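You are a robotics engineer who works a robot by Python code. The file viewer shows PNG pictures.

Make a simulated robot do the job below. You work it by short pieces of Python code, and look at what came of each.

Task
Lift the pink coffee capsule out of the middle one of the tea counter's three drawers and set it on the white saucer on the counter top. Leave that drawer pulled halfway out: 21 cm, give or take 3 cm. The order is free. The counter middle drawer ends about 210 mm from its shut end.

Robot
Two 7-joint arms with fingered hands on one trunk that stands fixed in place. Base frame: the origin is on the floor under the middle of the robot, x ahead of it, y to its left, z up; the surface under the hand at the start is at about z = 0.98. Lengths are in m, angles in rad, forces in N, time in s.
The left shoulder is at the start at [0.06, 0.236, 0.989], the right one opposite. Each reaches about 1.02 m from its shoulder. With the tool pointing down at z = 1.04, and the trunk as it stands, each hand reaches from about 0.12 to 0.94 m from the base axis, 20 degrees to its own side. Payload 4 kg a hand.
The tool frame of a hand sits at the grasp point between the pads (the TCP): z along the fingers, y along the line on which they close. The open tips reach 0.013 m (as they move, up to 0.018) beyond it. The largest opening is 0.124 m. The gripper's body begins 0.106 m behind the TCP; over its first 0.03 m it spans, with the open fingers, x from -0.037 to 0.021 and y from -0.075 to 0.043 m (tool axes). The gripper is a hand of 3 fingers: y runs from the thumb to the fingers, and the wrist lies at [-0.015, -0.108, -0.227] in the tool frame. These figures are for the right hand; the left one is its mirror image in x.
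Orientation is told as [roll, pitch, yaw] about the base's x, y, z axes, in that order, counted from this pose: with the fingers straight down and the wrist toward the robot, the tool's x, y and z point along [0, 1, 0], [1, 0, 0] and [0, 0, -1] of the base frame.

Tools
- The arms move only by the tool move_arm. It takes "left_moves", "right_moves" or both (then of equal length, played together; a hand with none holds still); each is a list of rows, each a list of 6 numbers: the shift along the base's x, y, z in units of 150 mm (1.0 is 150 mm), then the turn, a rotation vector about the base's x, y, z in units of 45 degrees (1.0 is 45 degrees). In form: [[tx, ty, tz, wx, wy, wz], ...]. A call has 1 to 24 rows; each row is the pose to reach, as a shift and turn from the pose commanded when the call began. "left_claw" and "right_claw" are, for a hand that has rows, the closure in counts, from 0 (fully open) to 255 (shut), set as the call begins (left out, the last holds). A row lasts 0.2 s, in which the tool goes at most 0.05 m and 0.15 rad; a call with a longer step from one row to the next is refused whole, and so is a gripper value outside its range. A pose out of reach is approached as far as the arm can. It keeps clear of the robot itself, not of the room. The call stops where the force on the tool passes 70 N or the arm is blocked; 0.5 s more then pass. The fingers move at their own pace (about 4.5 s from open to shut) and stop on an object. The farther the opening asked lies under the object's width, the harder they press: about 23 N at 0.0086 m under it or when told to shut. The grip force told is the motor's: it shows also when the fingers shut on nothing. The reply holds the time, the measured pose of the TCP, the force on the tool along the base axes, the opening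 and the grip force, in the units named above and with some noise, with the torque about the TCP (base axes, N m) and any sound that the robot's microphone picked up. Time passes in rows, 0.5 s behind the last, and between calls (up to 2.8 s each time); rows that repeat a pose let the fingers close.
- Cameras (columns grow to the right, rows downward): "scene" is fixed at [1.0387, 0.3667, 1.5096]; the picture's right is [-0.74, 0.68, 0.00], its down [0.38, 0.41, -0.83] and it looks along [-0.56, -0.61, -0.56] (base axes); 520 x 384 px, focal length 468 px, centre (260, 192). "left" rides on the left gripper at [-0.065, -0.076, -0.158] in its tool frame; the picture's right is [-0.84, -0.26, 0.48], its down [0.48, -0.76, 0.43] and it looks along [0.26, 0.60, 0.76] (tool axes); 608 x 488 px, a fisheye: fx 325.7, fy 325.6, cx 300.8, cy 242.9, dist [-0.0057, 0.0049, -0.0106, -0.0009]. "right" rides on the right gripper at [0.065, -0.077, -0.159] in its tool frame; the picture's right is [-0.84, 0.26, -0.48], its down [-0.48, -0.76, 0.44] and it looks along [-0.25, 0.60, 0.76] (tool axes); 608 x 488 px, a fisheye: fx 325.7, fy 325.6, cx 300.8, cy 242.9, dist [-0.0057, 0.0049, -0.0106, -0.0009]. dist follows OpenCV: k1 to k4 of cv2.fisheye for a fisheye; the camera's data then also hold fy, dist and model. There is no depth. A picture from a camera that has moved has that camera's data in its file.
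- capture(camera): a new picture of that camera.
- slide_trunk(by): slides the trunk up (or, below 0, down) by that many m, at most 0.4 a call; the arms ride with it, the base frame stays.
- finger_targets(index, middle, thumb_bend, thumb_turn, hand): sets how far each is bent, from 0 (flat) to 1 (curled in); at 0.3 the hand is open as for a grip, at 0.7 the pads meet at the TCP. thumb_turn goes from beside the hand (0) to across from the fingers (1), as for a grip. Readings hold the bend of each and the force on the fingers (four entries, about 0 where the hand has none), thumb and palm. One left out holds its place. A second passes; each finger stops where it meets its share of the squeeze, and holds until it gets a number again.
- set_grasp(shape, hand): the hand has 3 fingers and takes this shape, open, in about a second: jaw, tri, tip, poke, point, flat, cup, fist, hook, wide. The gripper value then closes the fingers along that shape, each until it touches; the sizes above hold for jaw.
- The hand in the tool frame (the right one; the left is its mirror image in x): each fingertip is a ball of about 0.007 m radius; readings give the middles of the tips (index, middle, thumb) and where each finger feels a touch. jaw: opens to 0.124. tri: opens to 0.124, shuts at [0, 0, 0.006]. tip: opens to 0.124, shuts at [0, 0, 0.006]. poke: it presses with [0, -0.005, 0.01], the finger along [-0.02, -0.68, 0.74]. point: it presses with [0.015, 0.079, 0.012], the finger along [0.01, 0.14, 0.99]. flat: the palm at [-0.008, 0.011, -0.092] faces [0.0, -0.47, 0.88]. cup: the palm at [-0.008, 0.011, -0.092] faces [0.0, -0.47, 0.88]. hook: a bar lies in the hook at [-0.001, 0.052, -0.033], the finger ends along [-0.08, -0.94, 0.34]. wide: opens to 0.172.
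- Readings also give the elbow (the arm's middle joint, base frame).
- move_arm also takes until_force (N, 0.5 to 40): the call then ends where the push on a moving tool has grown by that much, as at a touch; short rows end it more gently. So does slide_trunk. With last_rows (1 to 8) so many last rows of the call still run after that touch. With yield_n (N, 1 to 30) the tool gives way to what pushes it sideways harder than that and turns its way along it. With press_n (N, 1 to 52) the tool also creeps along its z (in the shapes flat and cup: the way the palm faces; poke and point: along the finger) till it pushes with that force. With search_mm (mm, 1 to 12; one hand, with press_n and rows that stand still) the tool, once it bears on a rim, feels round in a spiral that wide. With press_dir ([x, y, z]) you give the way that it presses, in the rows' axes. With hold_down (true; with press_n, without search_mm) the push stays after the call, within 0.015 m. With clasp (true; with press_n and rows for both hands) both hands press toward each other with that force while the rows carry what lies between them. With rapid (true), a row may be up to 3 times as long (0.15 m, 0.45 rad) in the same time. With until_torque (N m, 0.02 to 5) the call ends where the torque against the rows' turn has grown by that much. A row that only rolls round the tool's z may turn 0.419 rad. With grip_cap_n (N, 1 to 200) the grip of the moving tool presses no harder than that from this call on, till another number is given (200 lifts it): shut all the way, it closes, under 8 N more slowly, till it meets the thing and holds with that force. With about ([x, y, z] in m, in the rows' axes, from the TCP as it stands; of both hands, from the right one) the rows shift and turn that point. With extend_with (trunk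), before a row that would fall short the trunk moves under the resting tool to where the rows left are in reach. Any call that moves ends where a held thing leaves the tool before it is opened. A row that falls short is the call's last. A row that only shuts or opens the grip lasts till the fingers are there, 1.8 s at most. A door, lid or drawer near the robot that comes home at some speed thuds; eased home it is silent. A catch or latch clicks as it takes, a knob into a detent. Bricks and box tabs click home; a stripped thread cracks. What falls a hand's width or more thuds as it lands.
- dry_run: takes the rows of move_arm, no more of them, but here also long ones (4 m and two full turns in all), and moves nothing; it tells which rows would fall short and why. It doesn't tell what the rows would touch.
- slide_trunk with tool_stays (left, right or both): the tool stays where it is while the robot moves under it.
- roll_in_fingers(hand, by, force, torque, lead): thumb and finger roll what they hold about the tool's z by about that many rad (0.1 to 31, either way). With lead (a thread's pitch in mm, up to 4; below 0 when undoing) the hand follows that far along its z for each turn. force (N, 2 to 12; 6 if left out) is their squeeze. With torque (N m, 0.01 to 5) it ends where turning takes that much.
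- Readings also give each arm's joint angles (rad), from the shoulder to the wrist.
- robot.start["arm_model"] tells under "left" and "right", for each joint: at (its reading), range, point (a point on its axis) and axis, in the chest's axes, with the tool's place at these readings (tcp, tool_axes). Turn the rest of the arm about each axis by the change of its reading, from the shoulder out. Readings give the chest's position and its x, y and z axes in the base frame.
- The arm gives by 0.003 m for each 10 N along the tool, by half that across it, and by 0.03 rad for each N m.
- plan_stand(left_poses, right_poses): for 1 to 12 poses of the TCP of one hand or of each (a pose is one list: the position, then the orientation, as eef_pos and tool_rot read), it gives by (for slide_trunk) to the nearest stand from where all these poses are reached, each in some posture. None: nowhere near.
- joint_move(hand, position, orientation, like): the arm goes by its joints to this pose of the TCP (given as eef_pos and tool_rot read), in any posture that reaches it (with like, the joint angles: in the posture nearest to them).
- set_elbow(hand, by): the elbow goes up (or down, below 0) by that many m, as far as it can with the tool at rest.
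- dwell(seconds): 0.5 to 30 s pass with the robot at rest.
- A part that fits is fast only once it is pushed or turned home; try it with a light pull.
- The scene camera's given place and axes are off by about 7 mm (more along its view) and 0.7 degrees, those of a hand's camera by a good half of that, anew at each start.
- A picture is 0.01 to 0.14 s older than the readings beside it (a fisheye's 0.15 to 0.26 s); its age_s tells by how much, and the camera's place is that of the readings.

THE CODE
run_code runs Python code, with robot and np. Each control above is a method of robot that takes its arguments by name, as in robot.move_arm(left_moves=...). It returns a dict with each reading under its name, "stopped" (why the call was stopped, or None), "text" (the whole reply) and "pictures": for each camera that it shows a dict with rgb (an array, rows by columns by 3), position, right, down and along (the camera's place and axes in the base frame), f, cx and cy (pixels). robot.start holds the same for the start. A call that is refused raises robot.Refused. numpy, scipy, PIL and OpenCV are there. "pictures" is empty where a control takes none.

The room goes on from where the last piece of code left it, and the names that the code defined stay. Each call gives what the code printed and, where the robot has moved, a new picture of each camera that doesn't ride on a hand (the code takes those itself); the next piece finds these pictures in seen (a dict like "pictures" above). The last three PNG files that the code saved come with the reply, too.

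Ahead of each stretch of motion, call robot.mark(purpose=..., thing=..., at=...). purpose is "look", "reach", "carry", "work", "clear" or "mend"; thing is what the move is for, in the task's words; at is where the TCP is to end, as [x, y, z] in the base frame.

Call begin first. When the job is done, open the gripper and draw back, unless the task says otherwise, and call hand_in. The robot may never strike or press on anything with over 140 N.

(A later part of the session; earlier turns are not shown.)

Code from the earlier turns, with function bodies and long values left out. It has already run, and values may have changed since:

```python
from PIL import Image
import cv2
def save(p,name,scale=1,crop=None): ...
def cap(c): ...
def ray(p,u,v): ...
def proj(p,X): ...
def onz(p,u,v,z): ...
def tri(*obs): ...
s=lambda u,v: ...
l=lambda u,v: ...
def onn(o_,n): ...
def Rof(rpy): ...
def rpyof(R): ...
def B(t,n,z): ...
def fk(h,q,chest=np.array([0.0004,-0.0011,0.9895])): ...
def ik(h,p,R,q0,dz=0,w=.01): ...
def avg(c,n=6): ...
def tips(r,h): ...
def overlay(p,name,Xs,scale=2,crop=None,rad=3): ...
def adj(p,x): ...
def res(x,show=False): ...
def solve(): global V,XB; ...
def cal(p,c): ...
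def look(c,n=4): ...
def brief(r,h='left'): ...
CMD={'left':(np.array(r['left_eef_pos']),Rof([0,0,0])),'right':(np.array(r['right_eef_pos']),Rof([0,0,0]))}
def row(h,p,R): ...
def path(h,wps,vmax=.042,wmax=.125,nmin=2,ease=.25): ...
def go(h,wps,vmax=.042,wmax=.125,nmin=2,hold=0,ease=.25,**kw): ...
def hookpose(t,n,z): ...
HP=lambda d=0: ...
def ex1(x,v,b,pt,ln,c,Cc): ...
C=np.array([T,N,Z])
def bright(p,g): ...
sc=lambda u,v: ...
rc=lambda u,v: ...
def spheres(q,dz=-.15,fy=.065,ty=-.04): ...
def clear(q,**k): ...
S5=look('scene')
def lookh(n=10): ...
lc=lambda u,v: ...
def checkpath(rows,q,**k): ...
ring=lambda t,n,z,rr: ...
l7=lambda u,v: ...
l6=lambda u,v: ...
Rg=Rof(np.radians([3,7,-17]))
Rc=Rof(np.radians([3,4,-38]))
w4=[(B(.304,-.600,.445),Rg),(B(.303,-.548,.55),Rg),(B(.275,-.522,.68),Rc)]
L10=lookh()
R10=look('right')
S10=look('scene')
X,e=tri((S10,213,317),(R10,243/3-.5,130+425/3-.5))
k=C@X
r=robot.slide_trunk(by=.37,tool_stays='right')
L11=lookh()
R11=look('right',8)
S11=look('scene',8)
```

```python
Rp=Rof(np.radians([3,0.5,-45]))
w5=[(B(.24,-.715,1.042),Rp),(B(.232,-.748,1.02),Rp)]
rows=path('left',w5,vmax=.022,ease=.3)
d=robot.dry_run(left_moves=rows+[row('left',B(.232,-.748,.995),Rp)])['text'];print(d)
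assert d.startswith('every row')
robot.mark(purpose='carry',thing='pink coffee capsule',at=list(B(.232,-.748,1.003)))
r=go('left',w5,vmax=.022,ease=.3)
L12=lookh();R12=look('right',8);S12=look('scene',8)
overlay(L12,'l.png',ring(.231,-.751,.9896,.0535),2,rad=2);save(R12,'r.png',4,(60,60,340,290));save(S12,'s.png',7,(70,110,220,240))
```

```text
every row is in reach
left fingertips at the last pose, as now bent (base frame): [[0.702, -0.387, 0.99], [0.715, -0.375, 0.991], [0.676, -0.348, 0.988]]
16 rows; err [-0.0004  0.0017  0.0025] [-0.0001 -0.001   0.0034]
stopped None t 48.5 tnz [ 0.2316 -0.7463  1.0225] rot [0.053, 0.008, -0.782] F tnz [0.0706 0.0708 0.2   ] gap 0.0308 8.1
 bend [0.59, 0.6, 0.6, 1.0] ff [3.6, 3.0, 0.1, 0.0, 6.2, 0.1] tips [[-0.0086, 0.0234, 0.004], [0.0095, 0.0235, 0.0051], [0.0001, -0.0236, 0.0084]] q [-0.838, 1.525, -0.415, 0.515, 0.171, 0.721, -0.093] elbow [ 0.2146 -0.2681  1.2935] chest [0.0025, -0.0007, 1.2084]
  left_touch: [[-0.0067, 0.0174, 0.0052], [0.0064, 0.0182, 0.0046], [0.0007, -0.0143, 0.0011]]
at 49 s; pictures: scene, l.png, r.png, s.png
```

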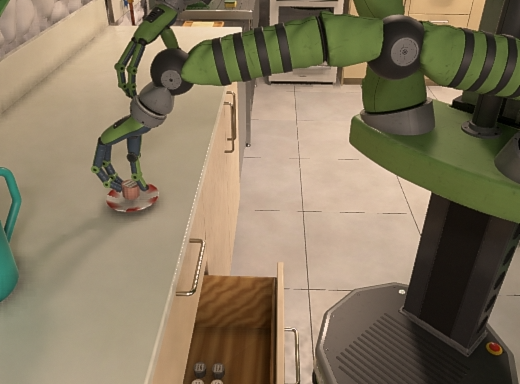

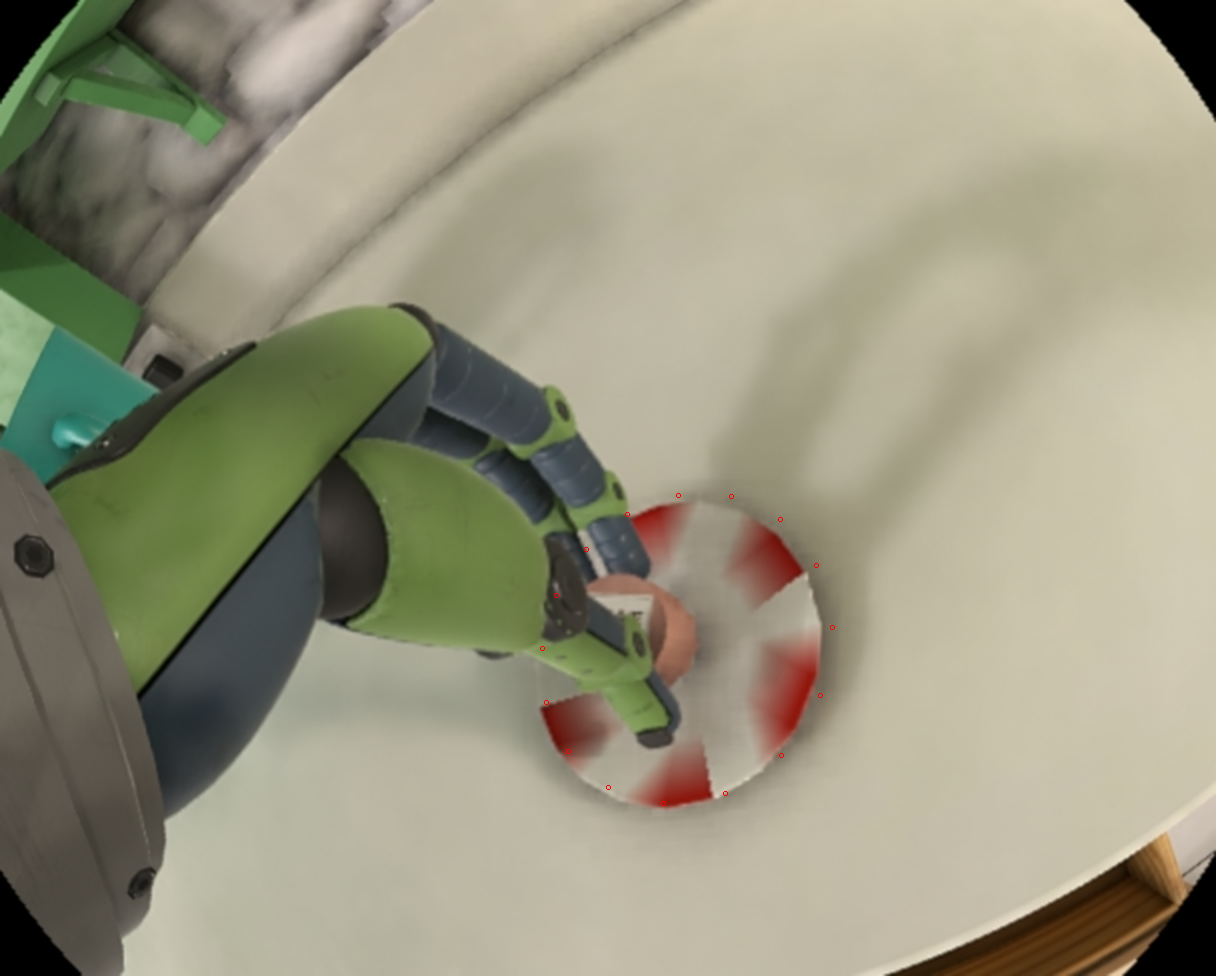

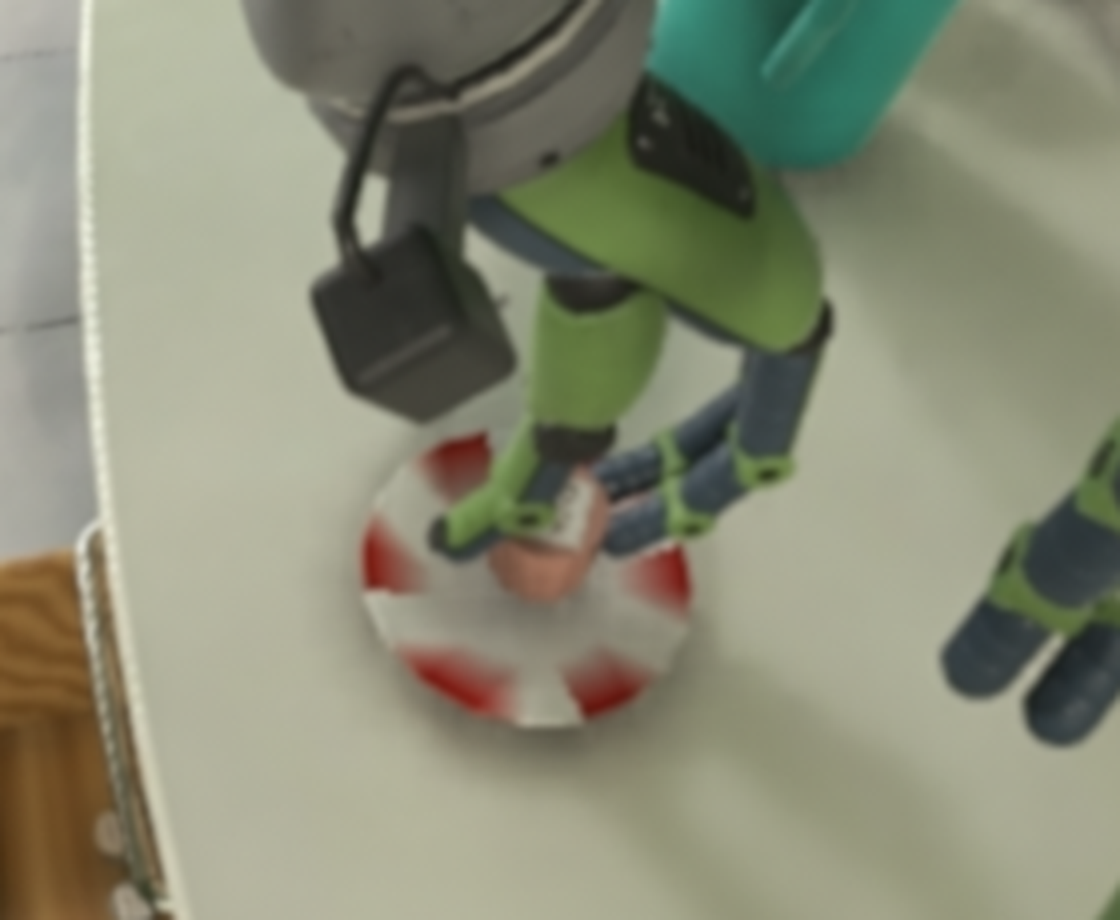

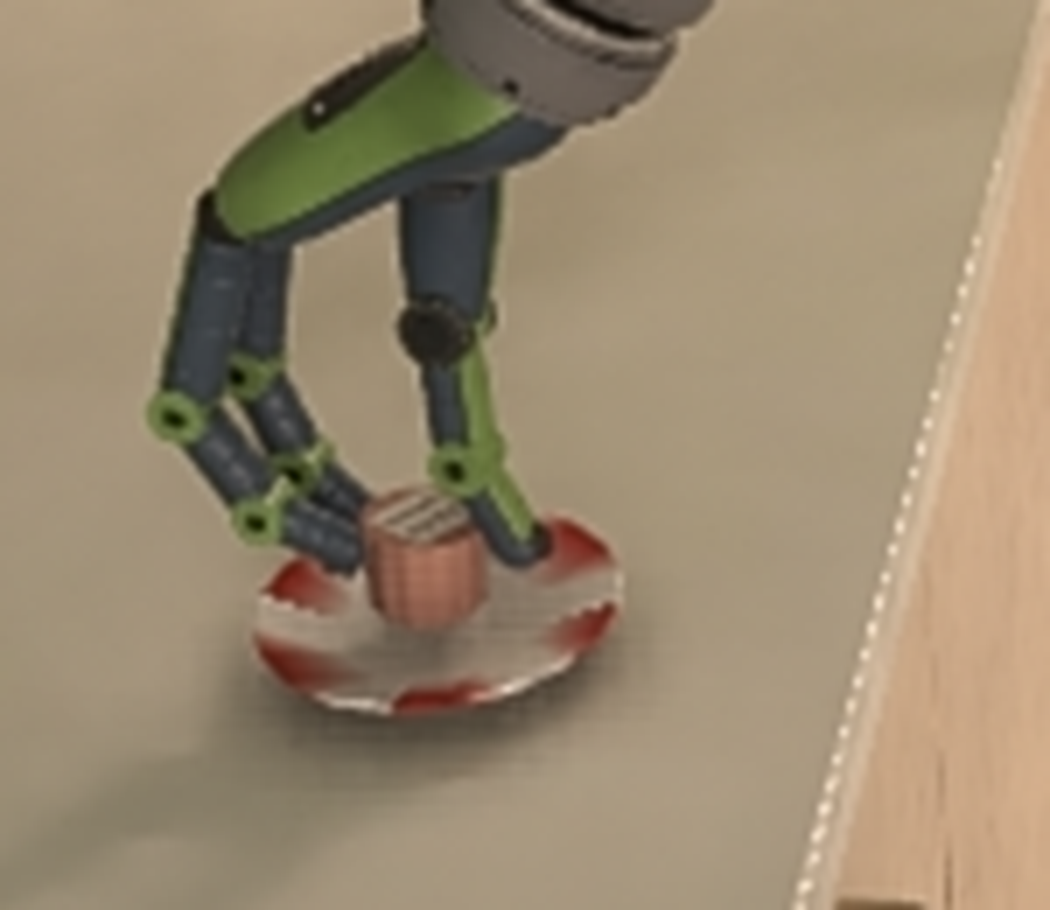

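```python
robot.mark(purpose='carry',thing='pink coffee capsule',at=list(B(.232,-.747,1.002)))
r=go('left',[(B(.2325,-.747,.993),Rp)],vmax=.0025,ease=.1,until_force=2)
R13=look('right',4);S13=look('scene',4)
save(R13,'r.png',4,(60,60,340,290));save(S13,'s.png',7,(70,110,220,240))
```

```text
13 rows; err [-0.0005  0.0011  0.0193] [ 0.0006 -0.0017  0.0044]
stopped stopped in row 7 (left hand): the force on the tool changed by as much as was asked; the commanded pose now lies on the row's line, as far along as the tool got t 50.3 tnz [ 0.232  -0.7459  1.0123] rot [0.054, 0.008, -0.781] F tnz [ 0.2836 -0.5653  1.6   ] gap 0.0307 8.1
 bend [0.59, 0.6, 0.6, 1.0] ff [3.8, 3.5, 0.0, 0.0, 6.7, 0.0] tips [[-0.0086, 0.0234, 0.004], [0.0095, 0.0235, 0.0051], [0.0001, -0.0236, 0.0084]] q [-0.834, 1.534, -0.412, 0.52, 0.169, 0.709, -0.093] elbow [ 0.2131 -0.2676  1.2864] chest [0.0025, -0.0007, 1.2083]
  left_touch: [[-0.0064, 0.0181, 0.0059], [0.0079, 0.0179, 0.0041], [0.0001, -0.0138, 0.001]]
at 50 s; pictures: scene, r.png, s.png
```

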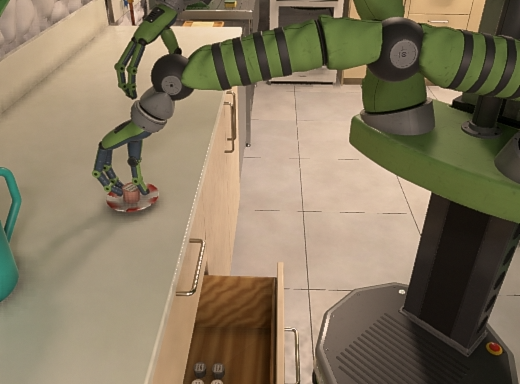

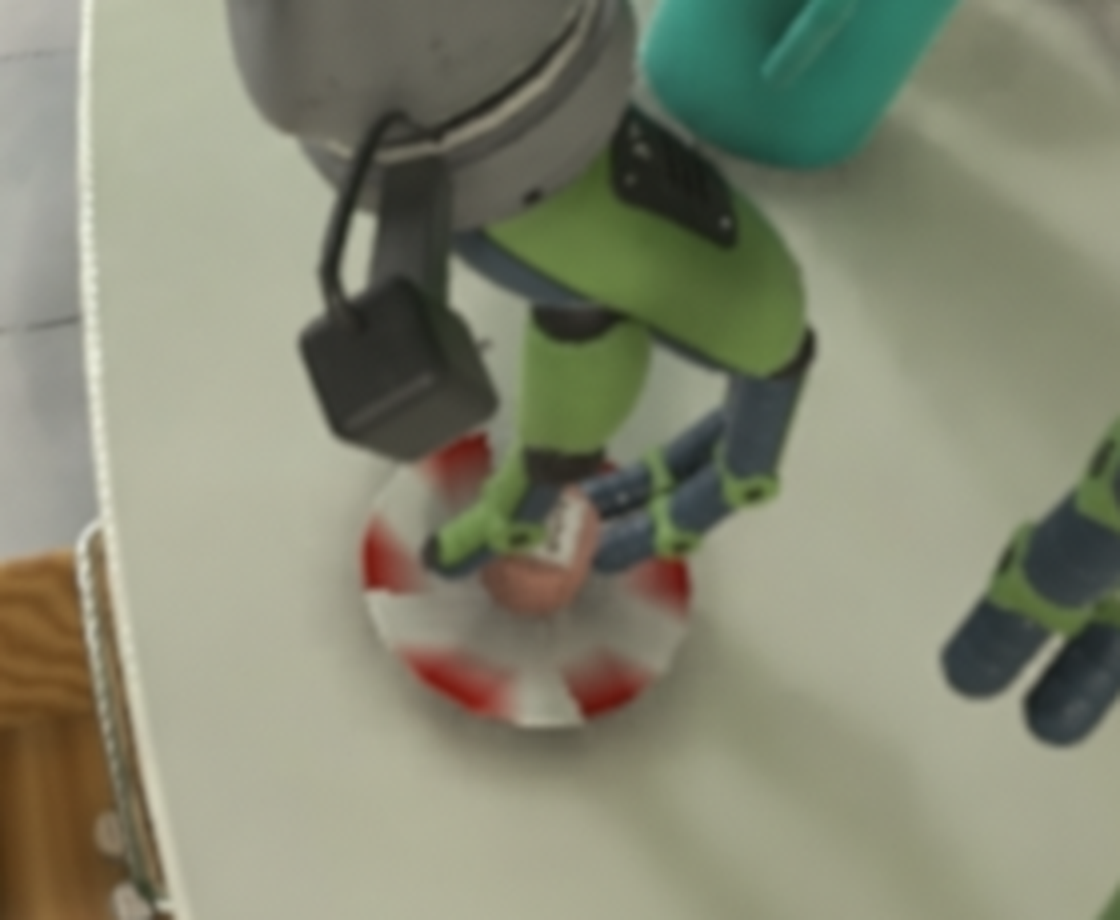

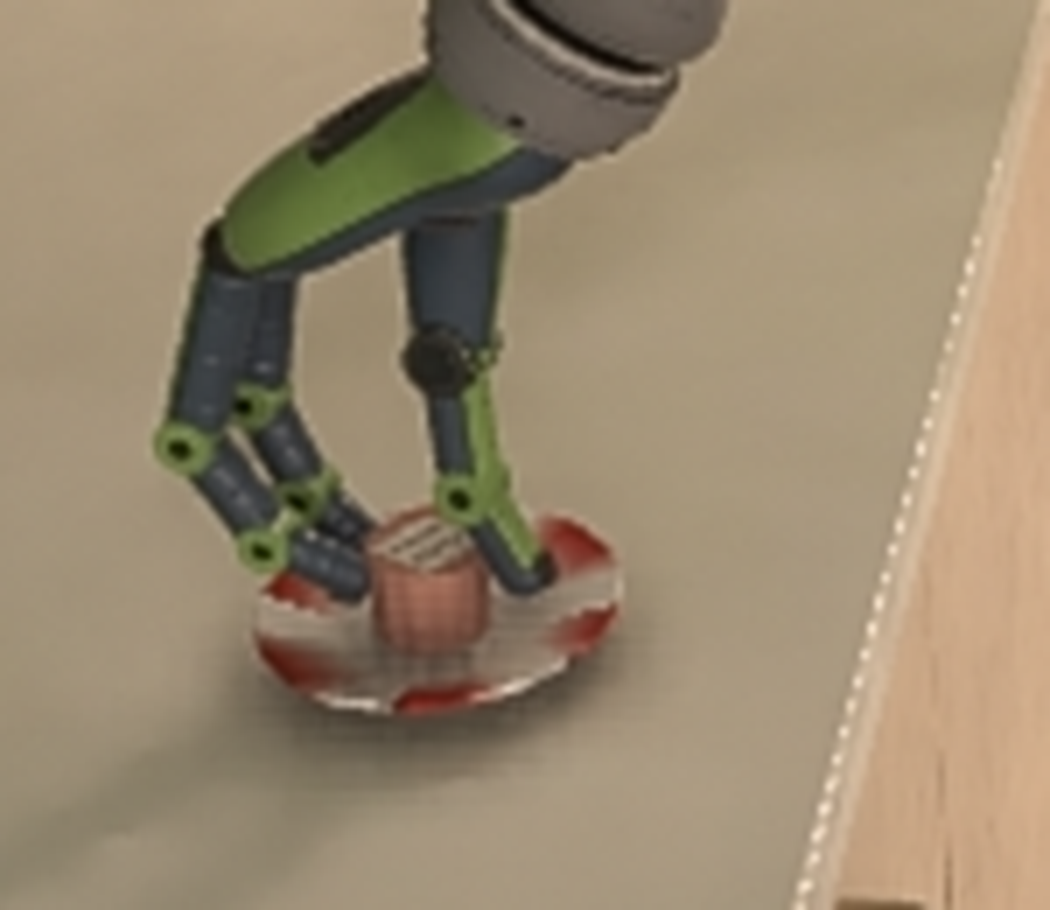

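```python
rs=[robot.capture(camera='left') for i in range(8)]
print([x.get('left_wrist_force') for x in rs],[x.get('time_s') for x in rs])
L13=lookh(6)
im=Image.new('RGB',(1400,800))
for i,p in enumerate((L12,L13)):im.paste(Image.fromarray(p['rgb'].astype(np.uint8)).crop((265,245,405,405)).resize((700,800),Image.LANCZOS),(700*i,0))
im.save('l.png')
print(C@tri((L12,805/2-.5,573/2-.5),(S12,70+480/7-.5,110+505/7-.5))[0])
print(C@tri((L12,541/2-.5,708/2-.5),(S12,70+393/7-.5,110+712/7-.5),(R12,60+486/4-.5,60+432/4-.5))[0])
print(C@tri((L12,713/2-.5,798/2-.5),(S12,70+618/7-.5,110+565/7-.5),(R12,60+363/4-.5,60+590/4-.5))[0])
```

```text
[None, None, None, None, None, None, None, None] [None, None, None, None, None, None, None, None]
[ 0.1816 -0.7493  0.9939]
[ 0.2841 -0.7481  0.992 ]
[ 0.2278 -0.6954  1.0036]
at 50 s; pictures: l.png
```

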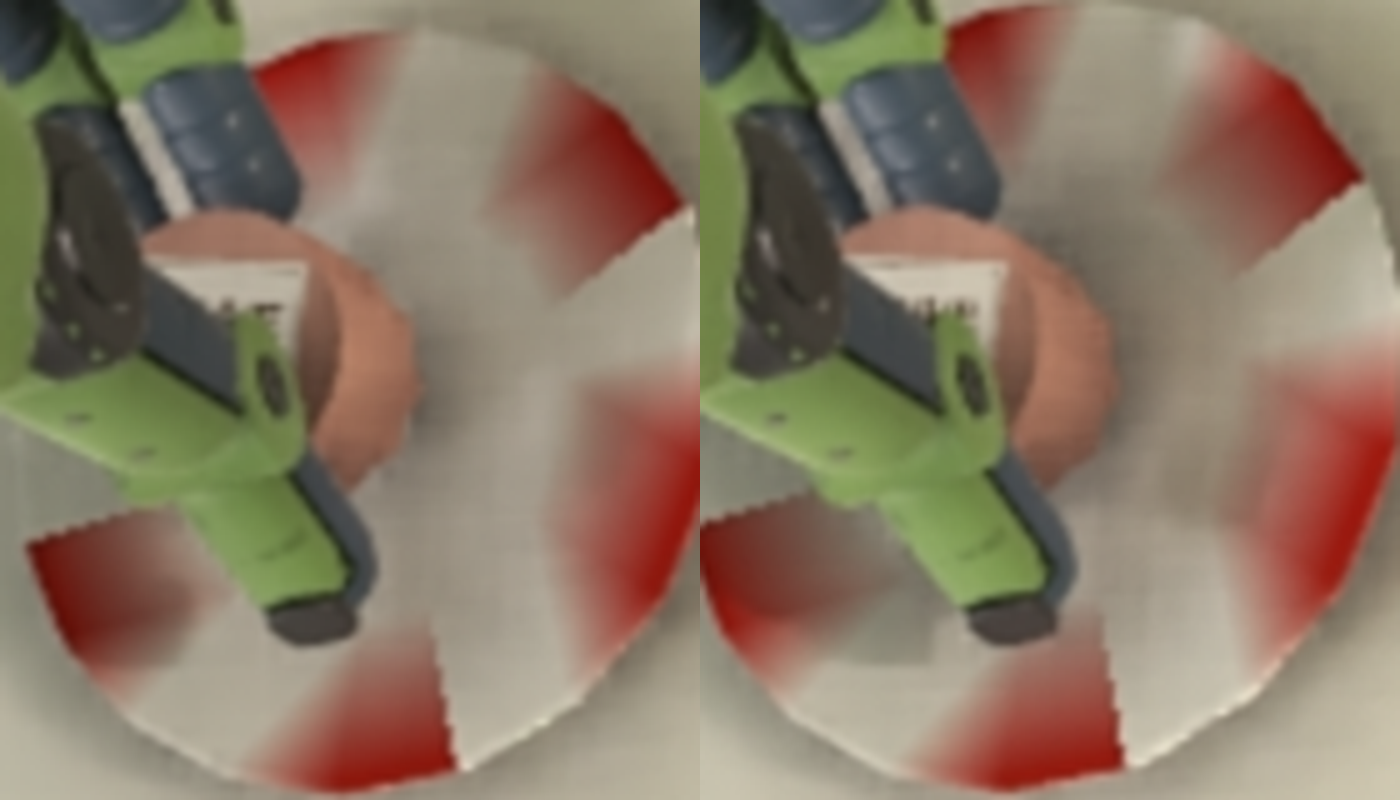

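```python
r=robot.dwell(seconds=.5);F=np.array(r['left_wrist_force']);print(F)
if F[2]>.7:
    robot.mark(purpose='clear',thing='pink coffee capsule',at=list(r['left_eef_pos']))
    r=robot.move_arm(left_moves=[[0]*6],left_claw=125);brief(r)
R14=look('right',4);S14=look('scene',4);L14=lookh(4)
save(R14,'r.png',4,(60,60,340,290));save(S14,'s.png',7,(70,110,220,240));save(L14,'l.png',4,(200,180,480,420))
```

```text
[-0.4 -0.4  1.2]
stopped None t 52.2 tnz [ 0.232  -0.746   1.0121] rot [0.054, 0.008, -0.781] F tnz [ 0.0008 -0.5657  0.    ] gap 0.0623 0.0
 bend [0.49, 0.5, 0.5, 1.0] ff [0.0, 0.0, 0.0, 0.0, 0.0, 0.0] tips [[-0.0091, 0.0391, 0.0047], [0.009, 0.0383, 0.0051], [0.0004, -0.0391, 0.0063]] q [-0.836, 1.534, -0.412, 0.522, 0.169, 0.707, -0.093] elbow [ 0.2131 -0.2676  1.2864] chest [0.0026, -0.0007, 1.2084]
at 52 s; pictures: scene, r.png, s.png, l.png
```

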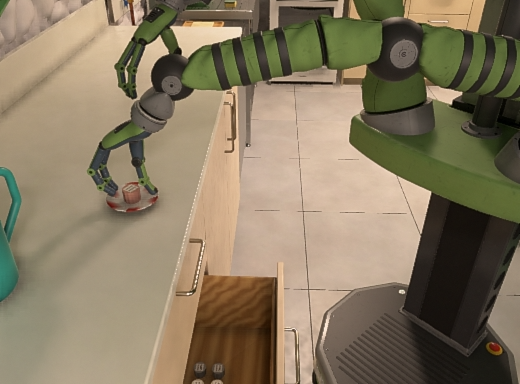

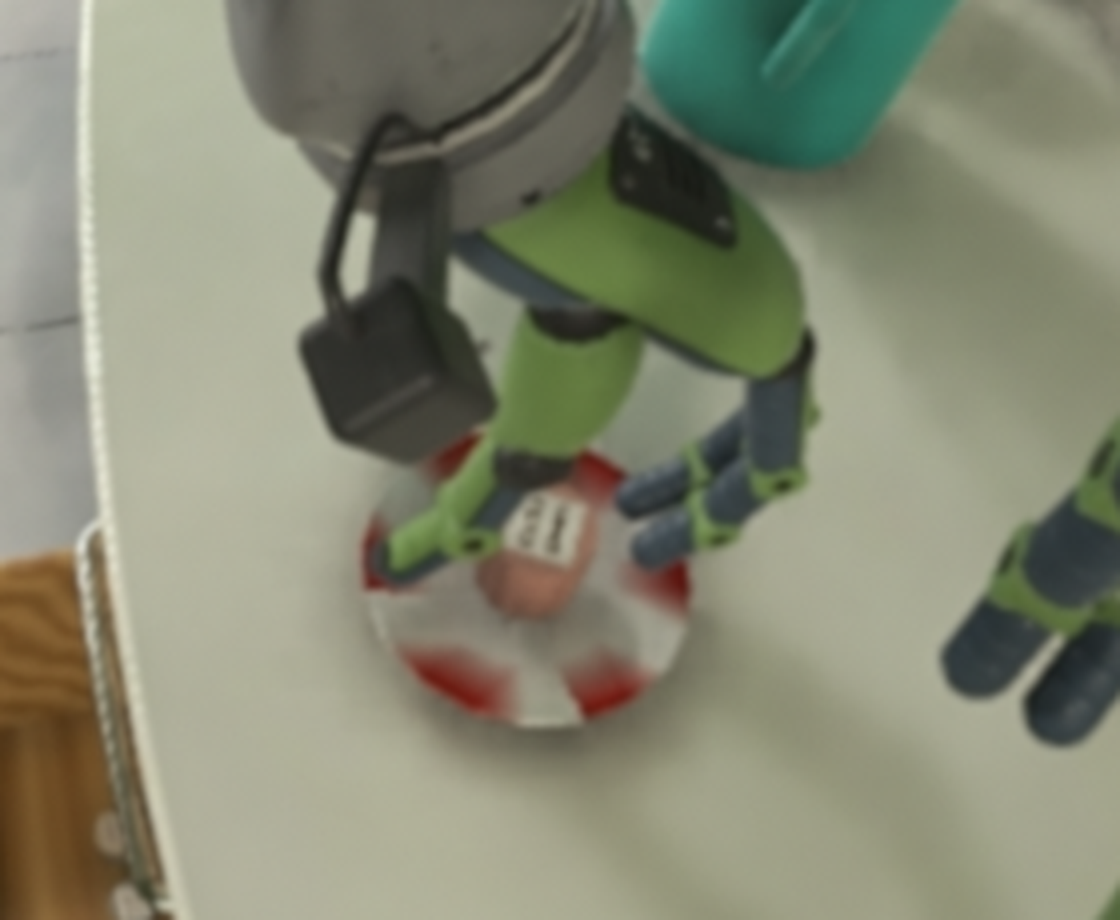

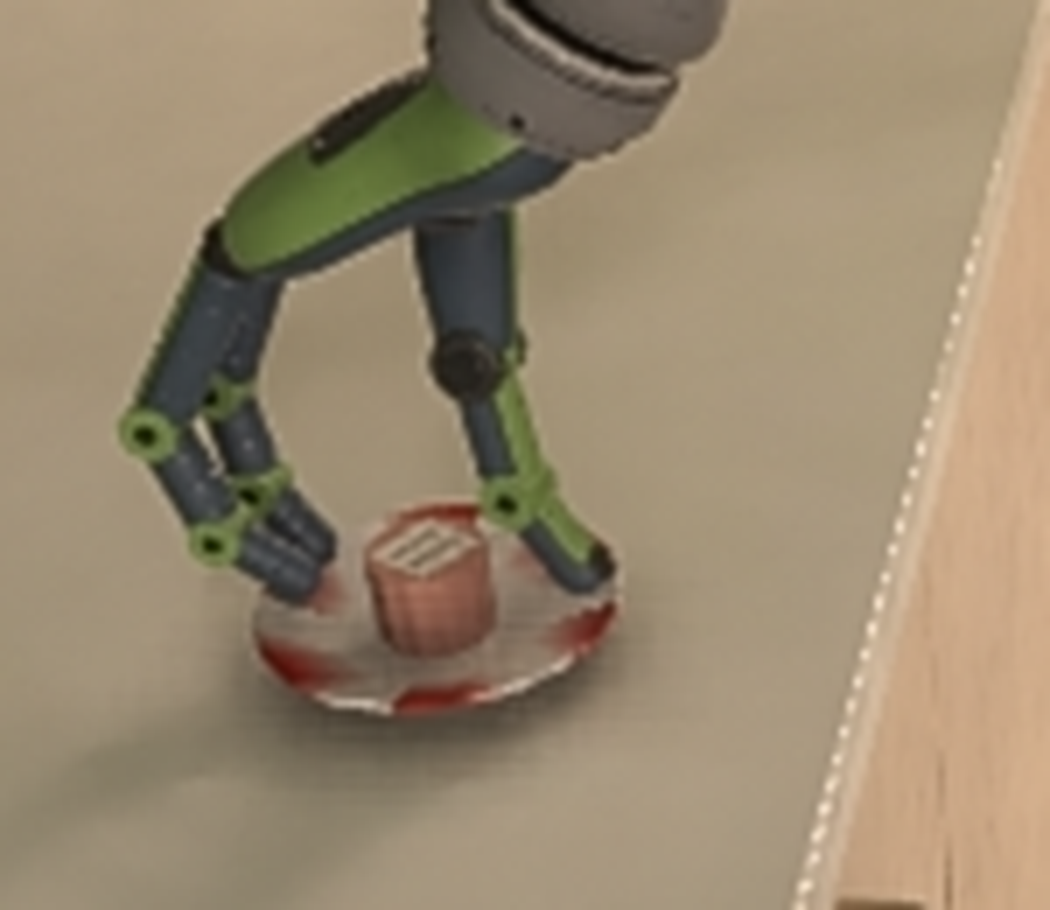

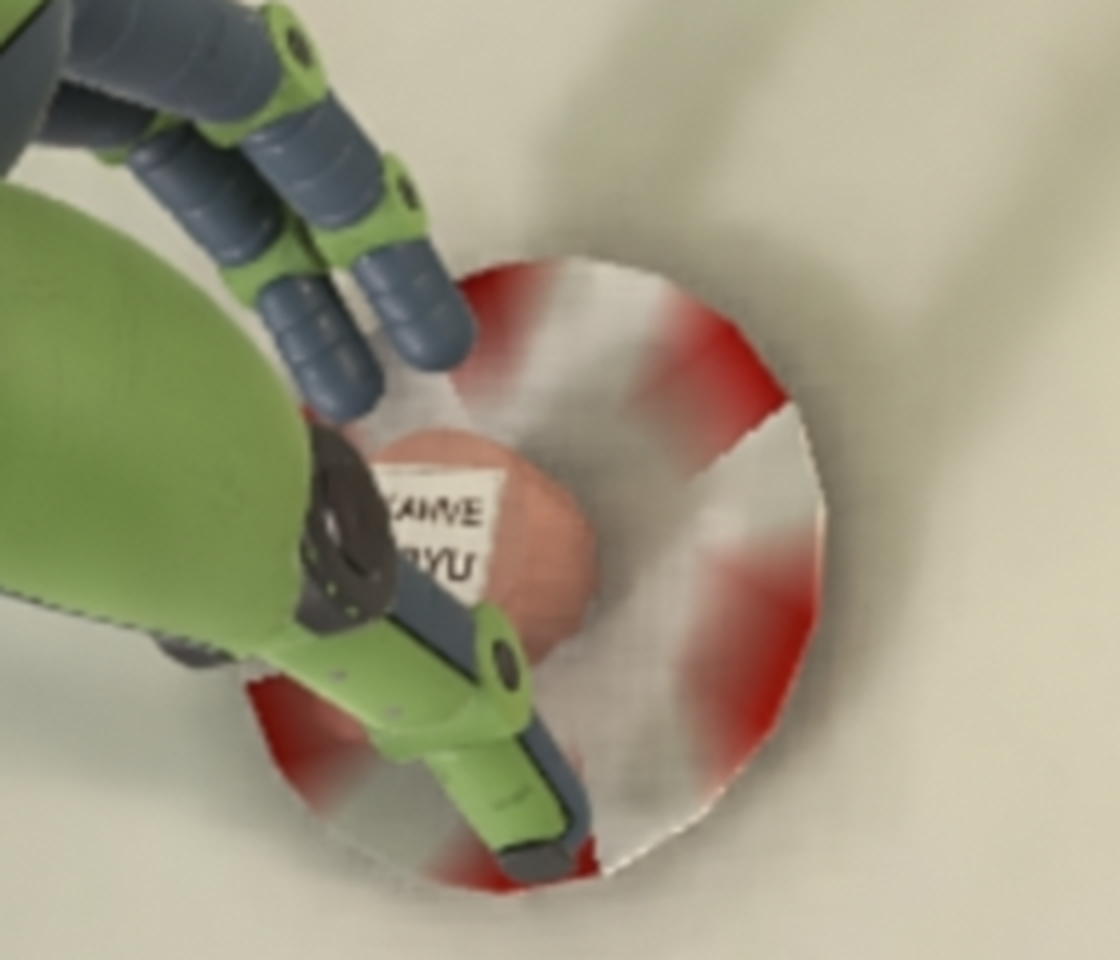

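```python
w6=[(B(.24,-.744,1.06),Rp),(B(.33,-.57,1.13),Rp)]
robot.mark(purpose='clear',thing='pink coffee capsule',at=list(w6[-1][0]))
r=go('left',w6,vmax=.03,left_claw=0)
R15=look('right',6);S15=look('scene',8);L15=lookh(6)
F=[B(t,V['nf']+.214,.629) for t in np.linspace(.006,.556,12)]
overlay(S15,'s.png',HP(.214)+F,2.5,rad=2);overlay(L15,'l.png',HP(.214)+F,2,rad=2);save(R15,'r.png',2)
g=S15['rgb'].mean(2);g0=S5['rgb'].mean(2)
print('drawer shift since release (px)',cv2.phaseCorrelate(g0[258:300,255:295].astype(np.float32),g[258:300,255:295].astype(np.float32)))
```

```text
12 rows; err [ 0.0005 -0.0005 -0.0001] [ 0.0006  0.0012 -0.0056]
stopped None t 55.1 tnz [ 0.3305 -0.5705  1.1299] rot [0.052, 0.01, -0.791] F tnz [ 0.1416 -0.1412 -0.2   ] gap 0.118 0.0
 bend [0.3, 0.3, 0.21, 0.98] ff [0.0, 0.0, 0.0, 0.1, 0.1, 0.0] tips [[-0.0087, 0.0694, 0.0054], [0.0095, 0.0686, 0.005], [-0.0002, -0.0687, 0.002]] q [-0.843, 0.834, -0.344, 1.492, 0.122, 0.408, -0.33] elbow [ 0.2713 -0.1252  1.5122] chest [0.0023, -0.0, 1.2084]
drawer shift since release (px) ((-0.0765107790539119, 0.5156672558995652), 0.9717760863569048)
at 58 s; pictures: scene, s.png, l.png, r.png
```

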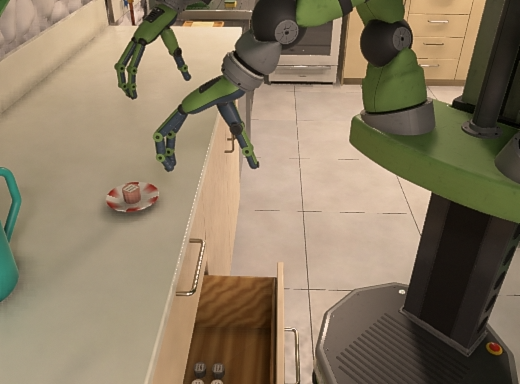

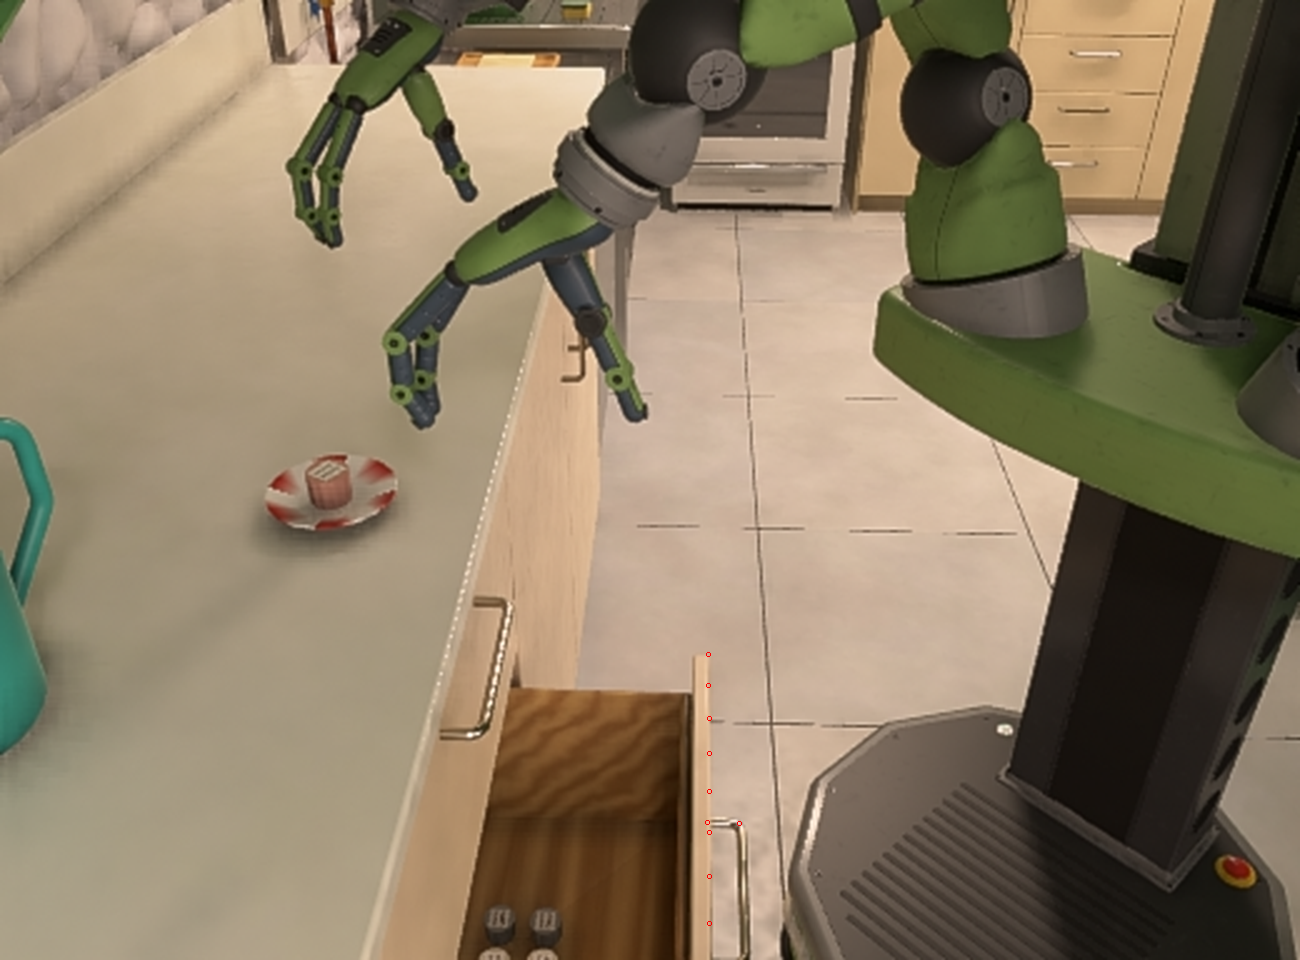

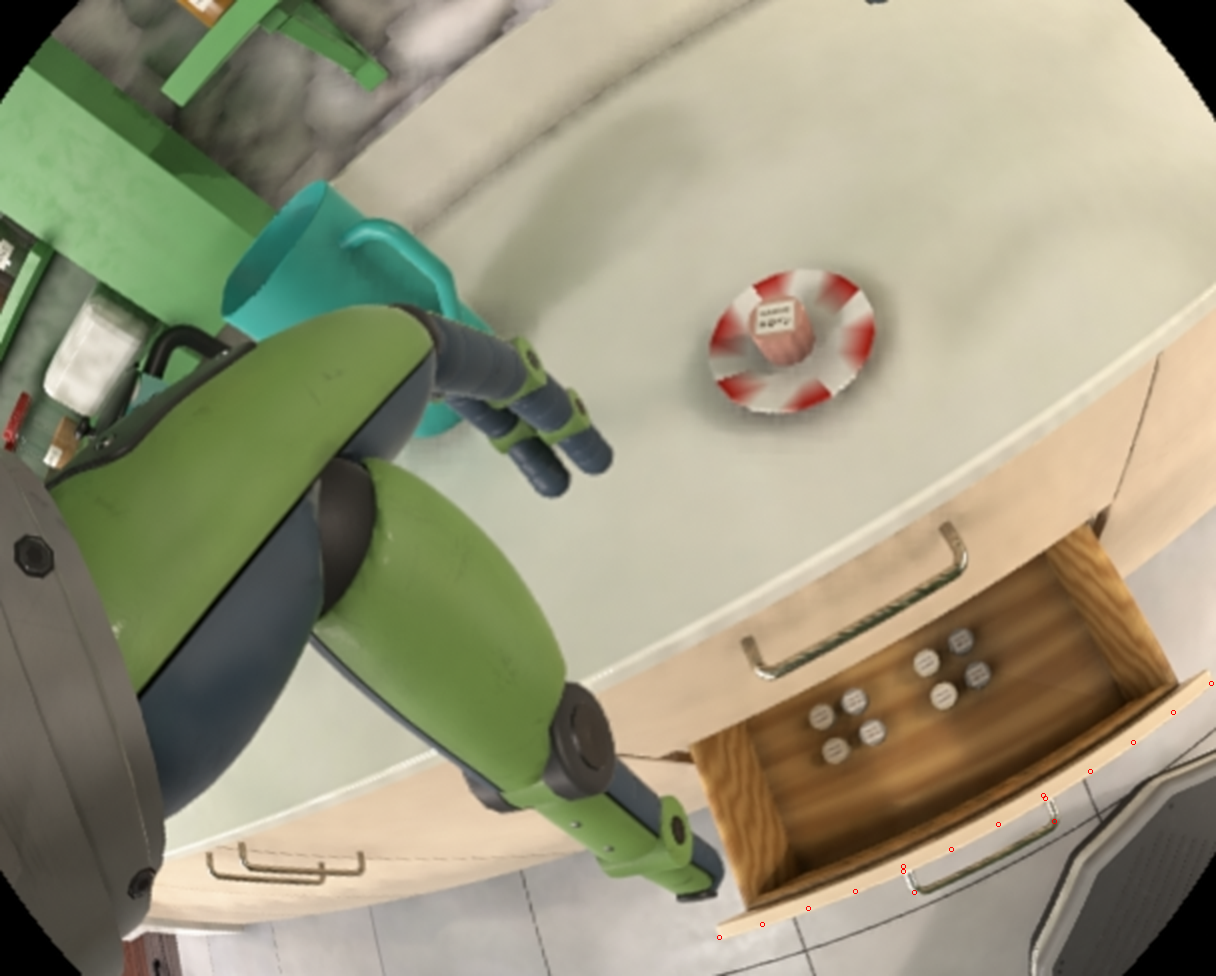

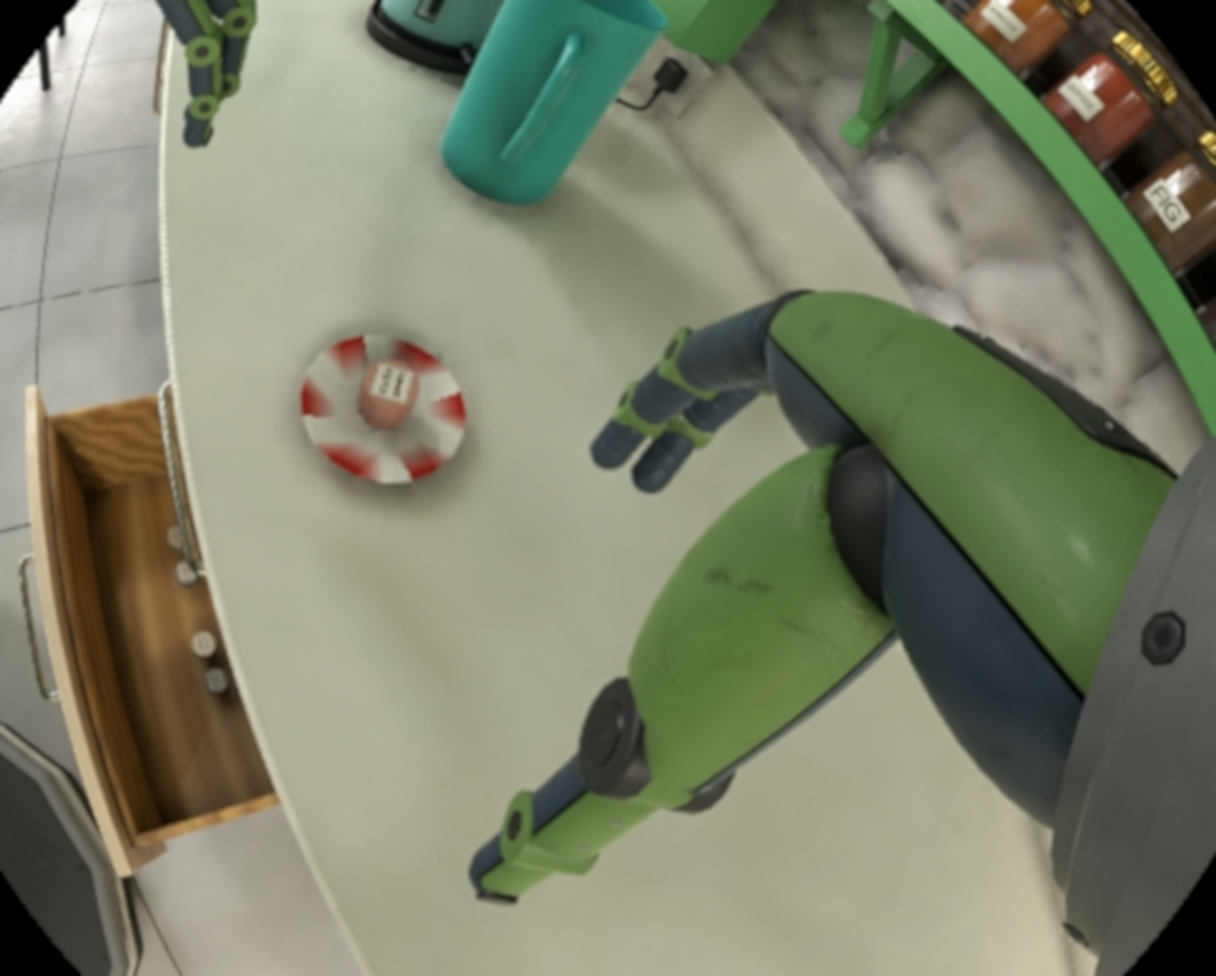

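Request:
hand_in()

```text
Handed in.
```

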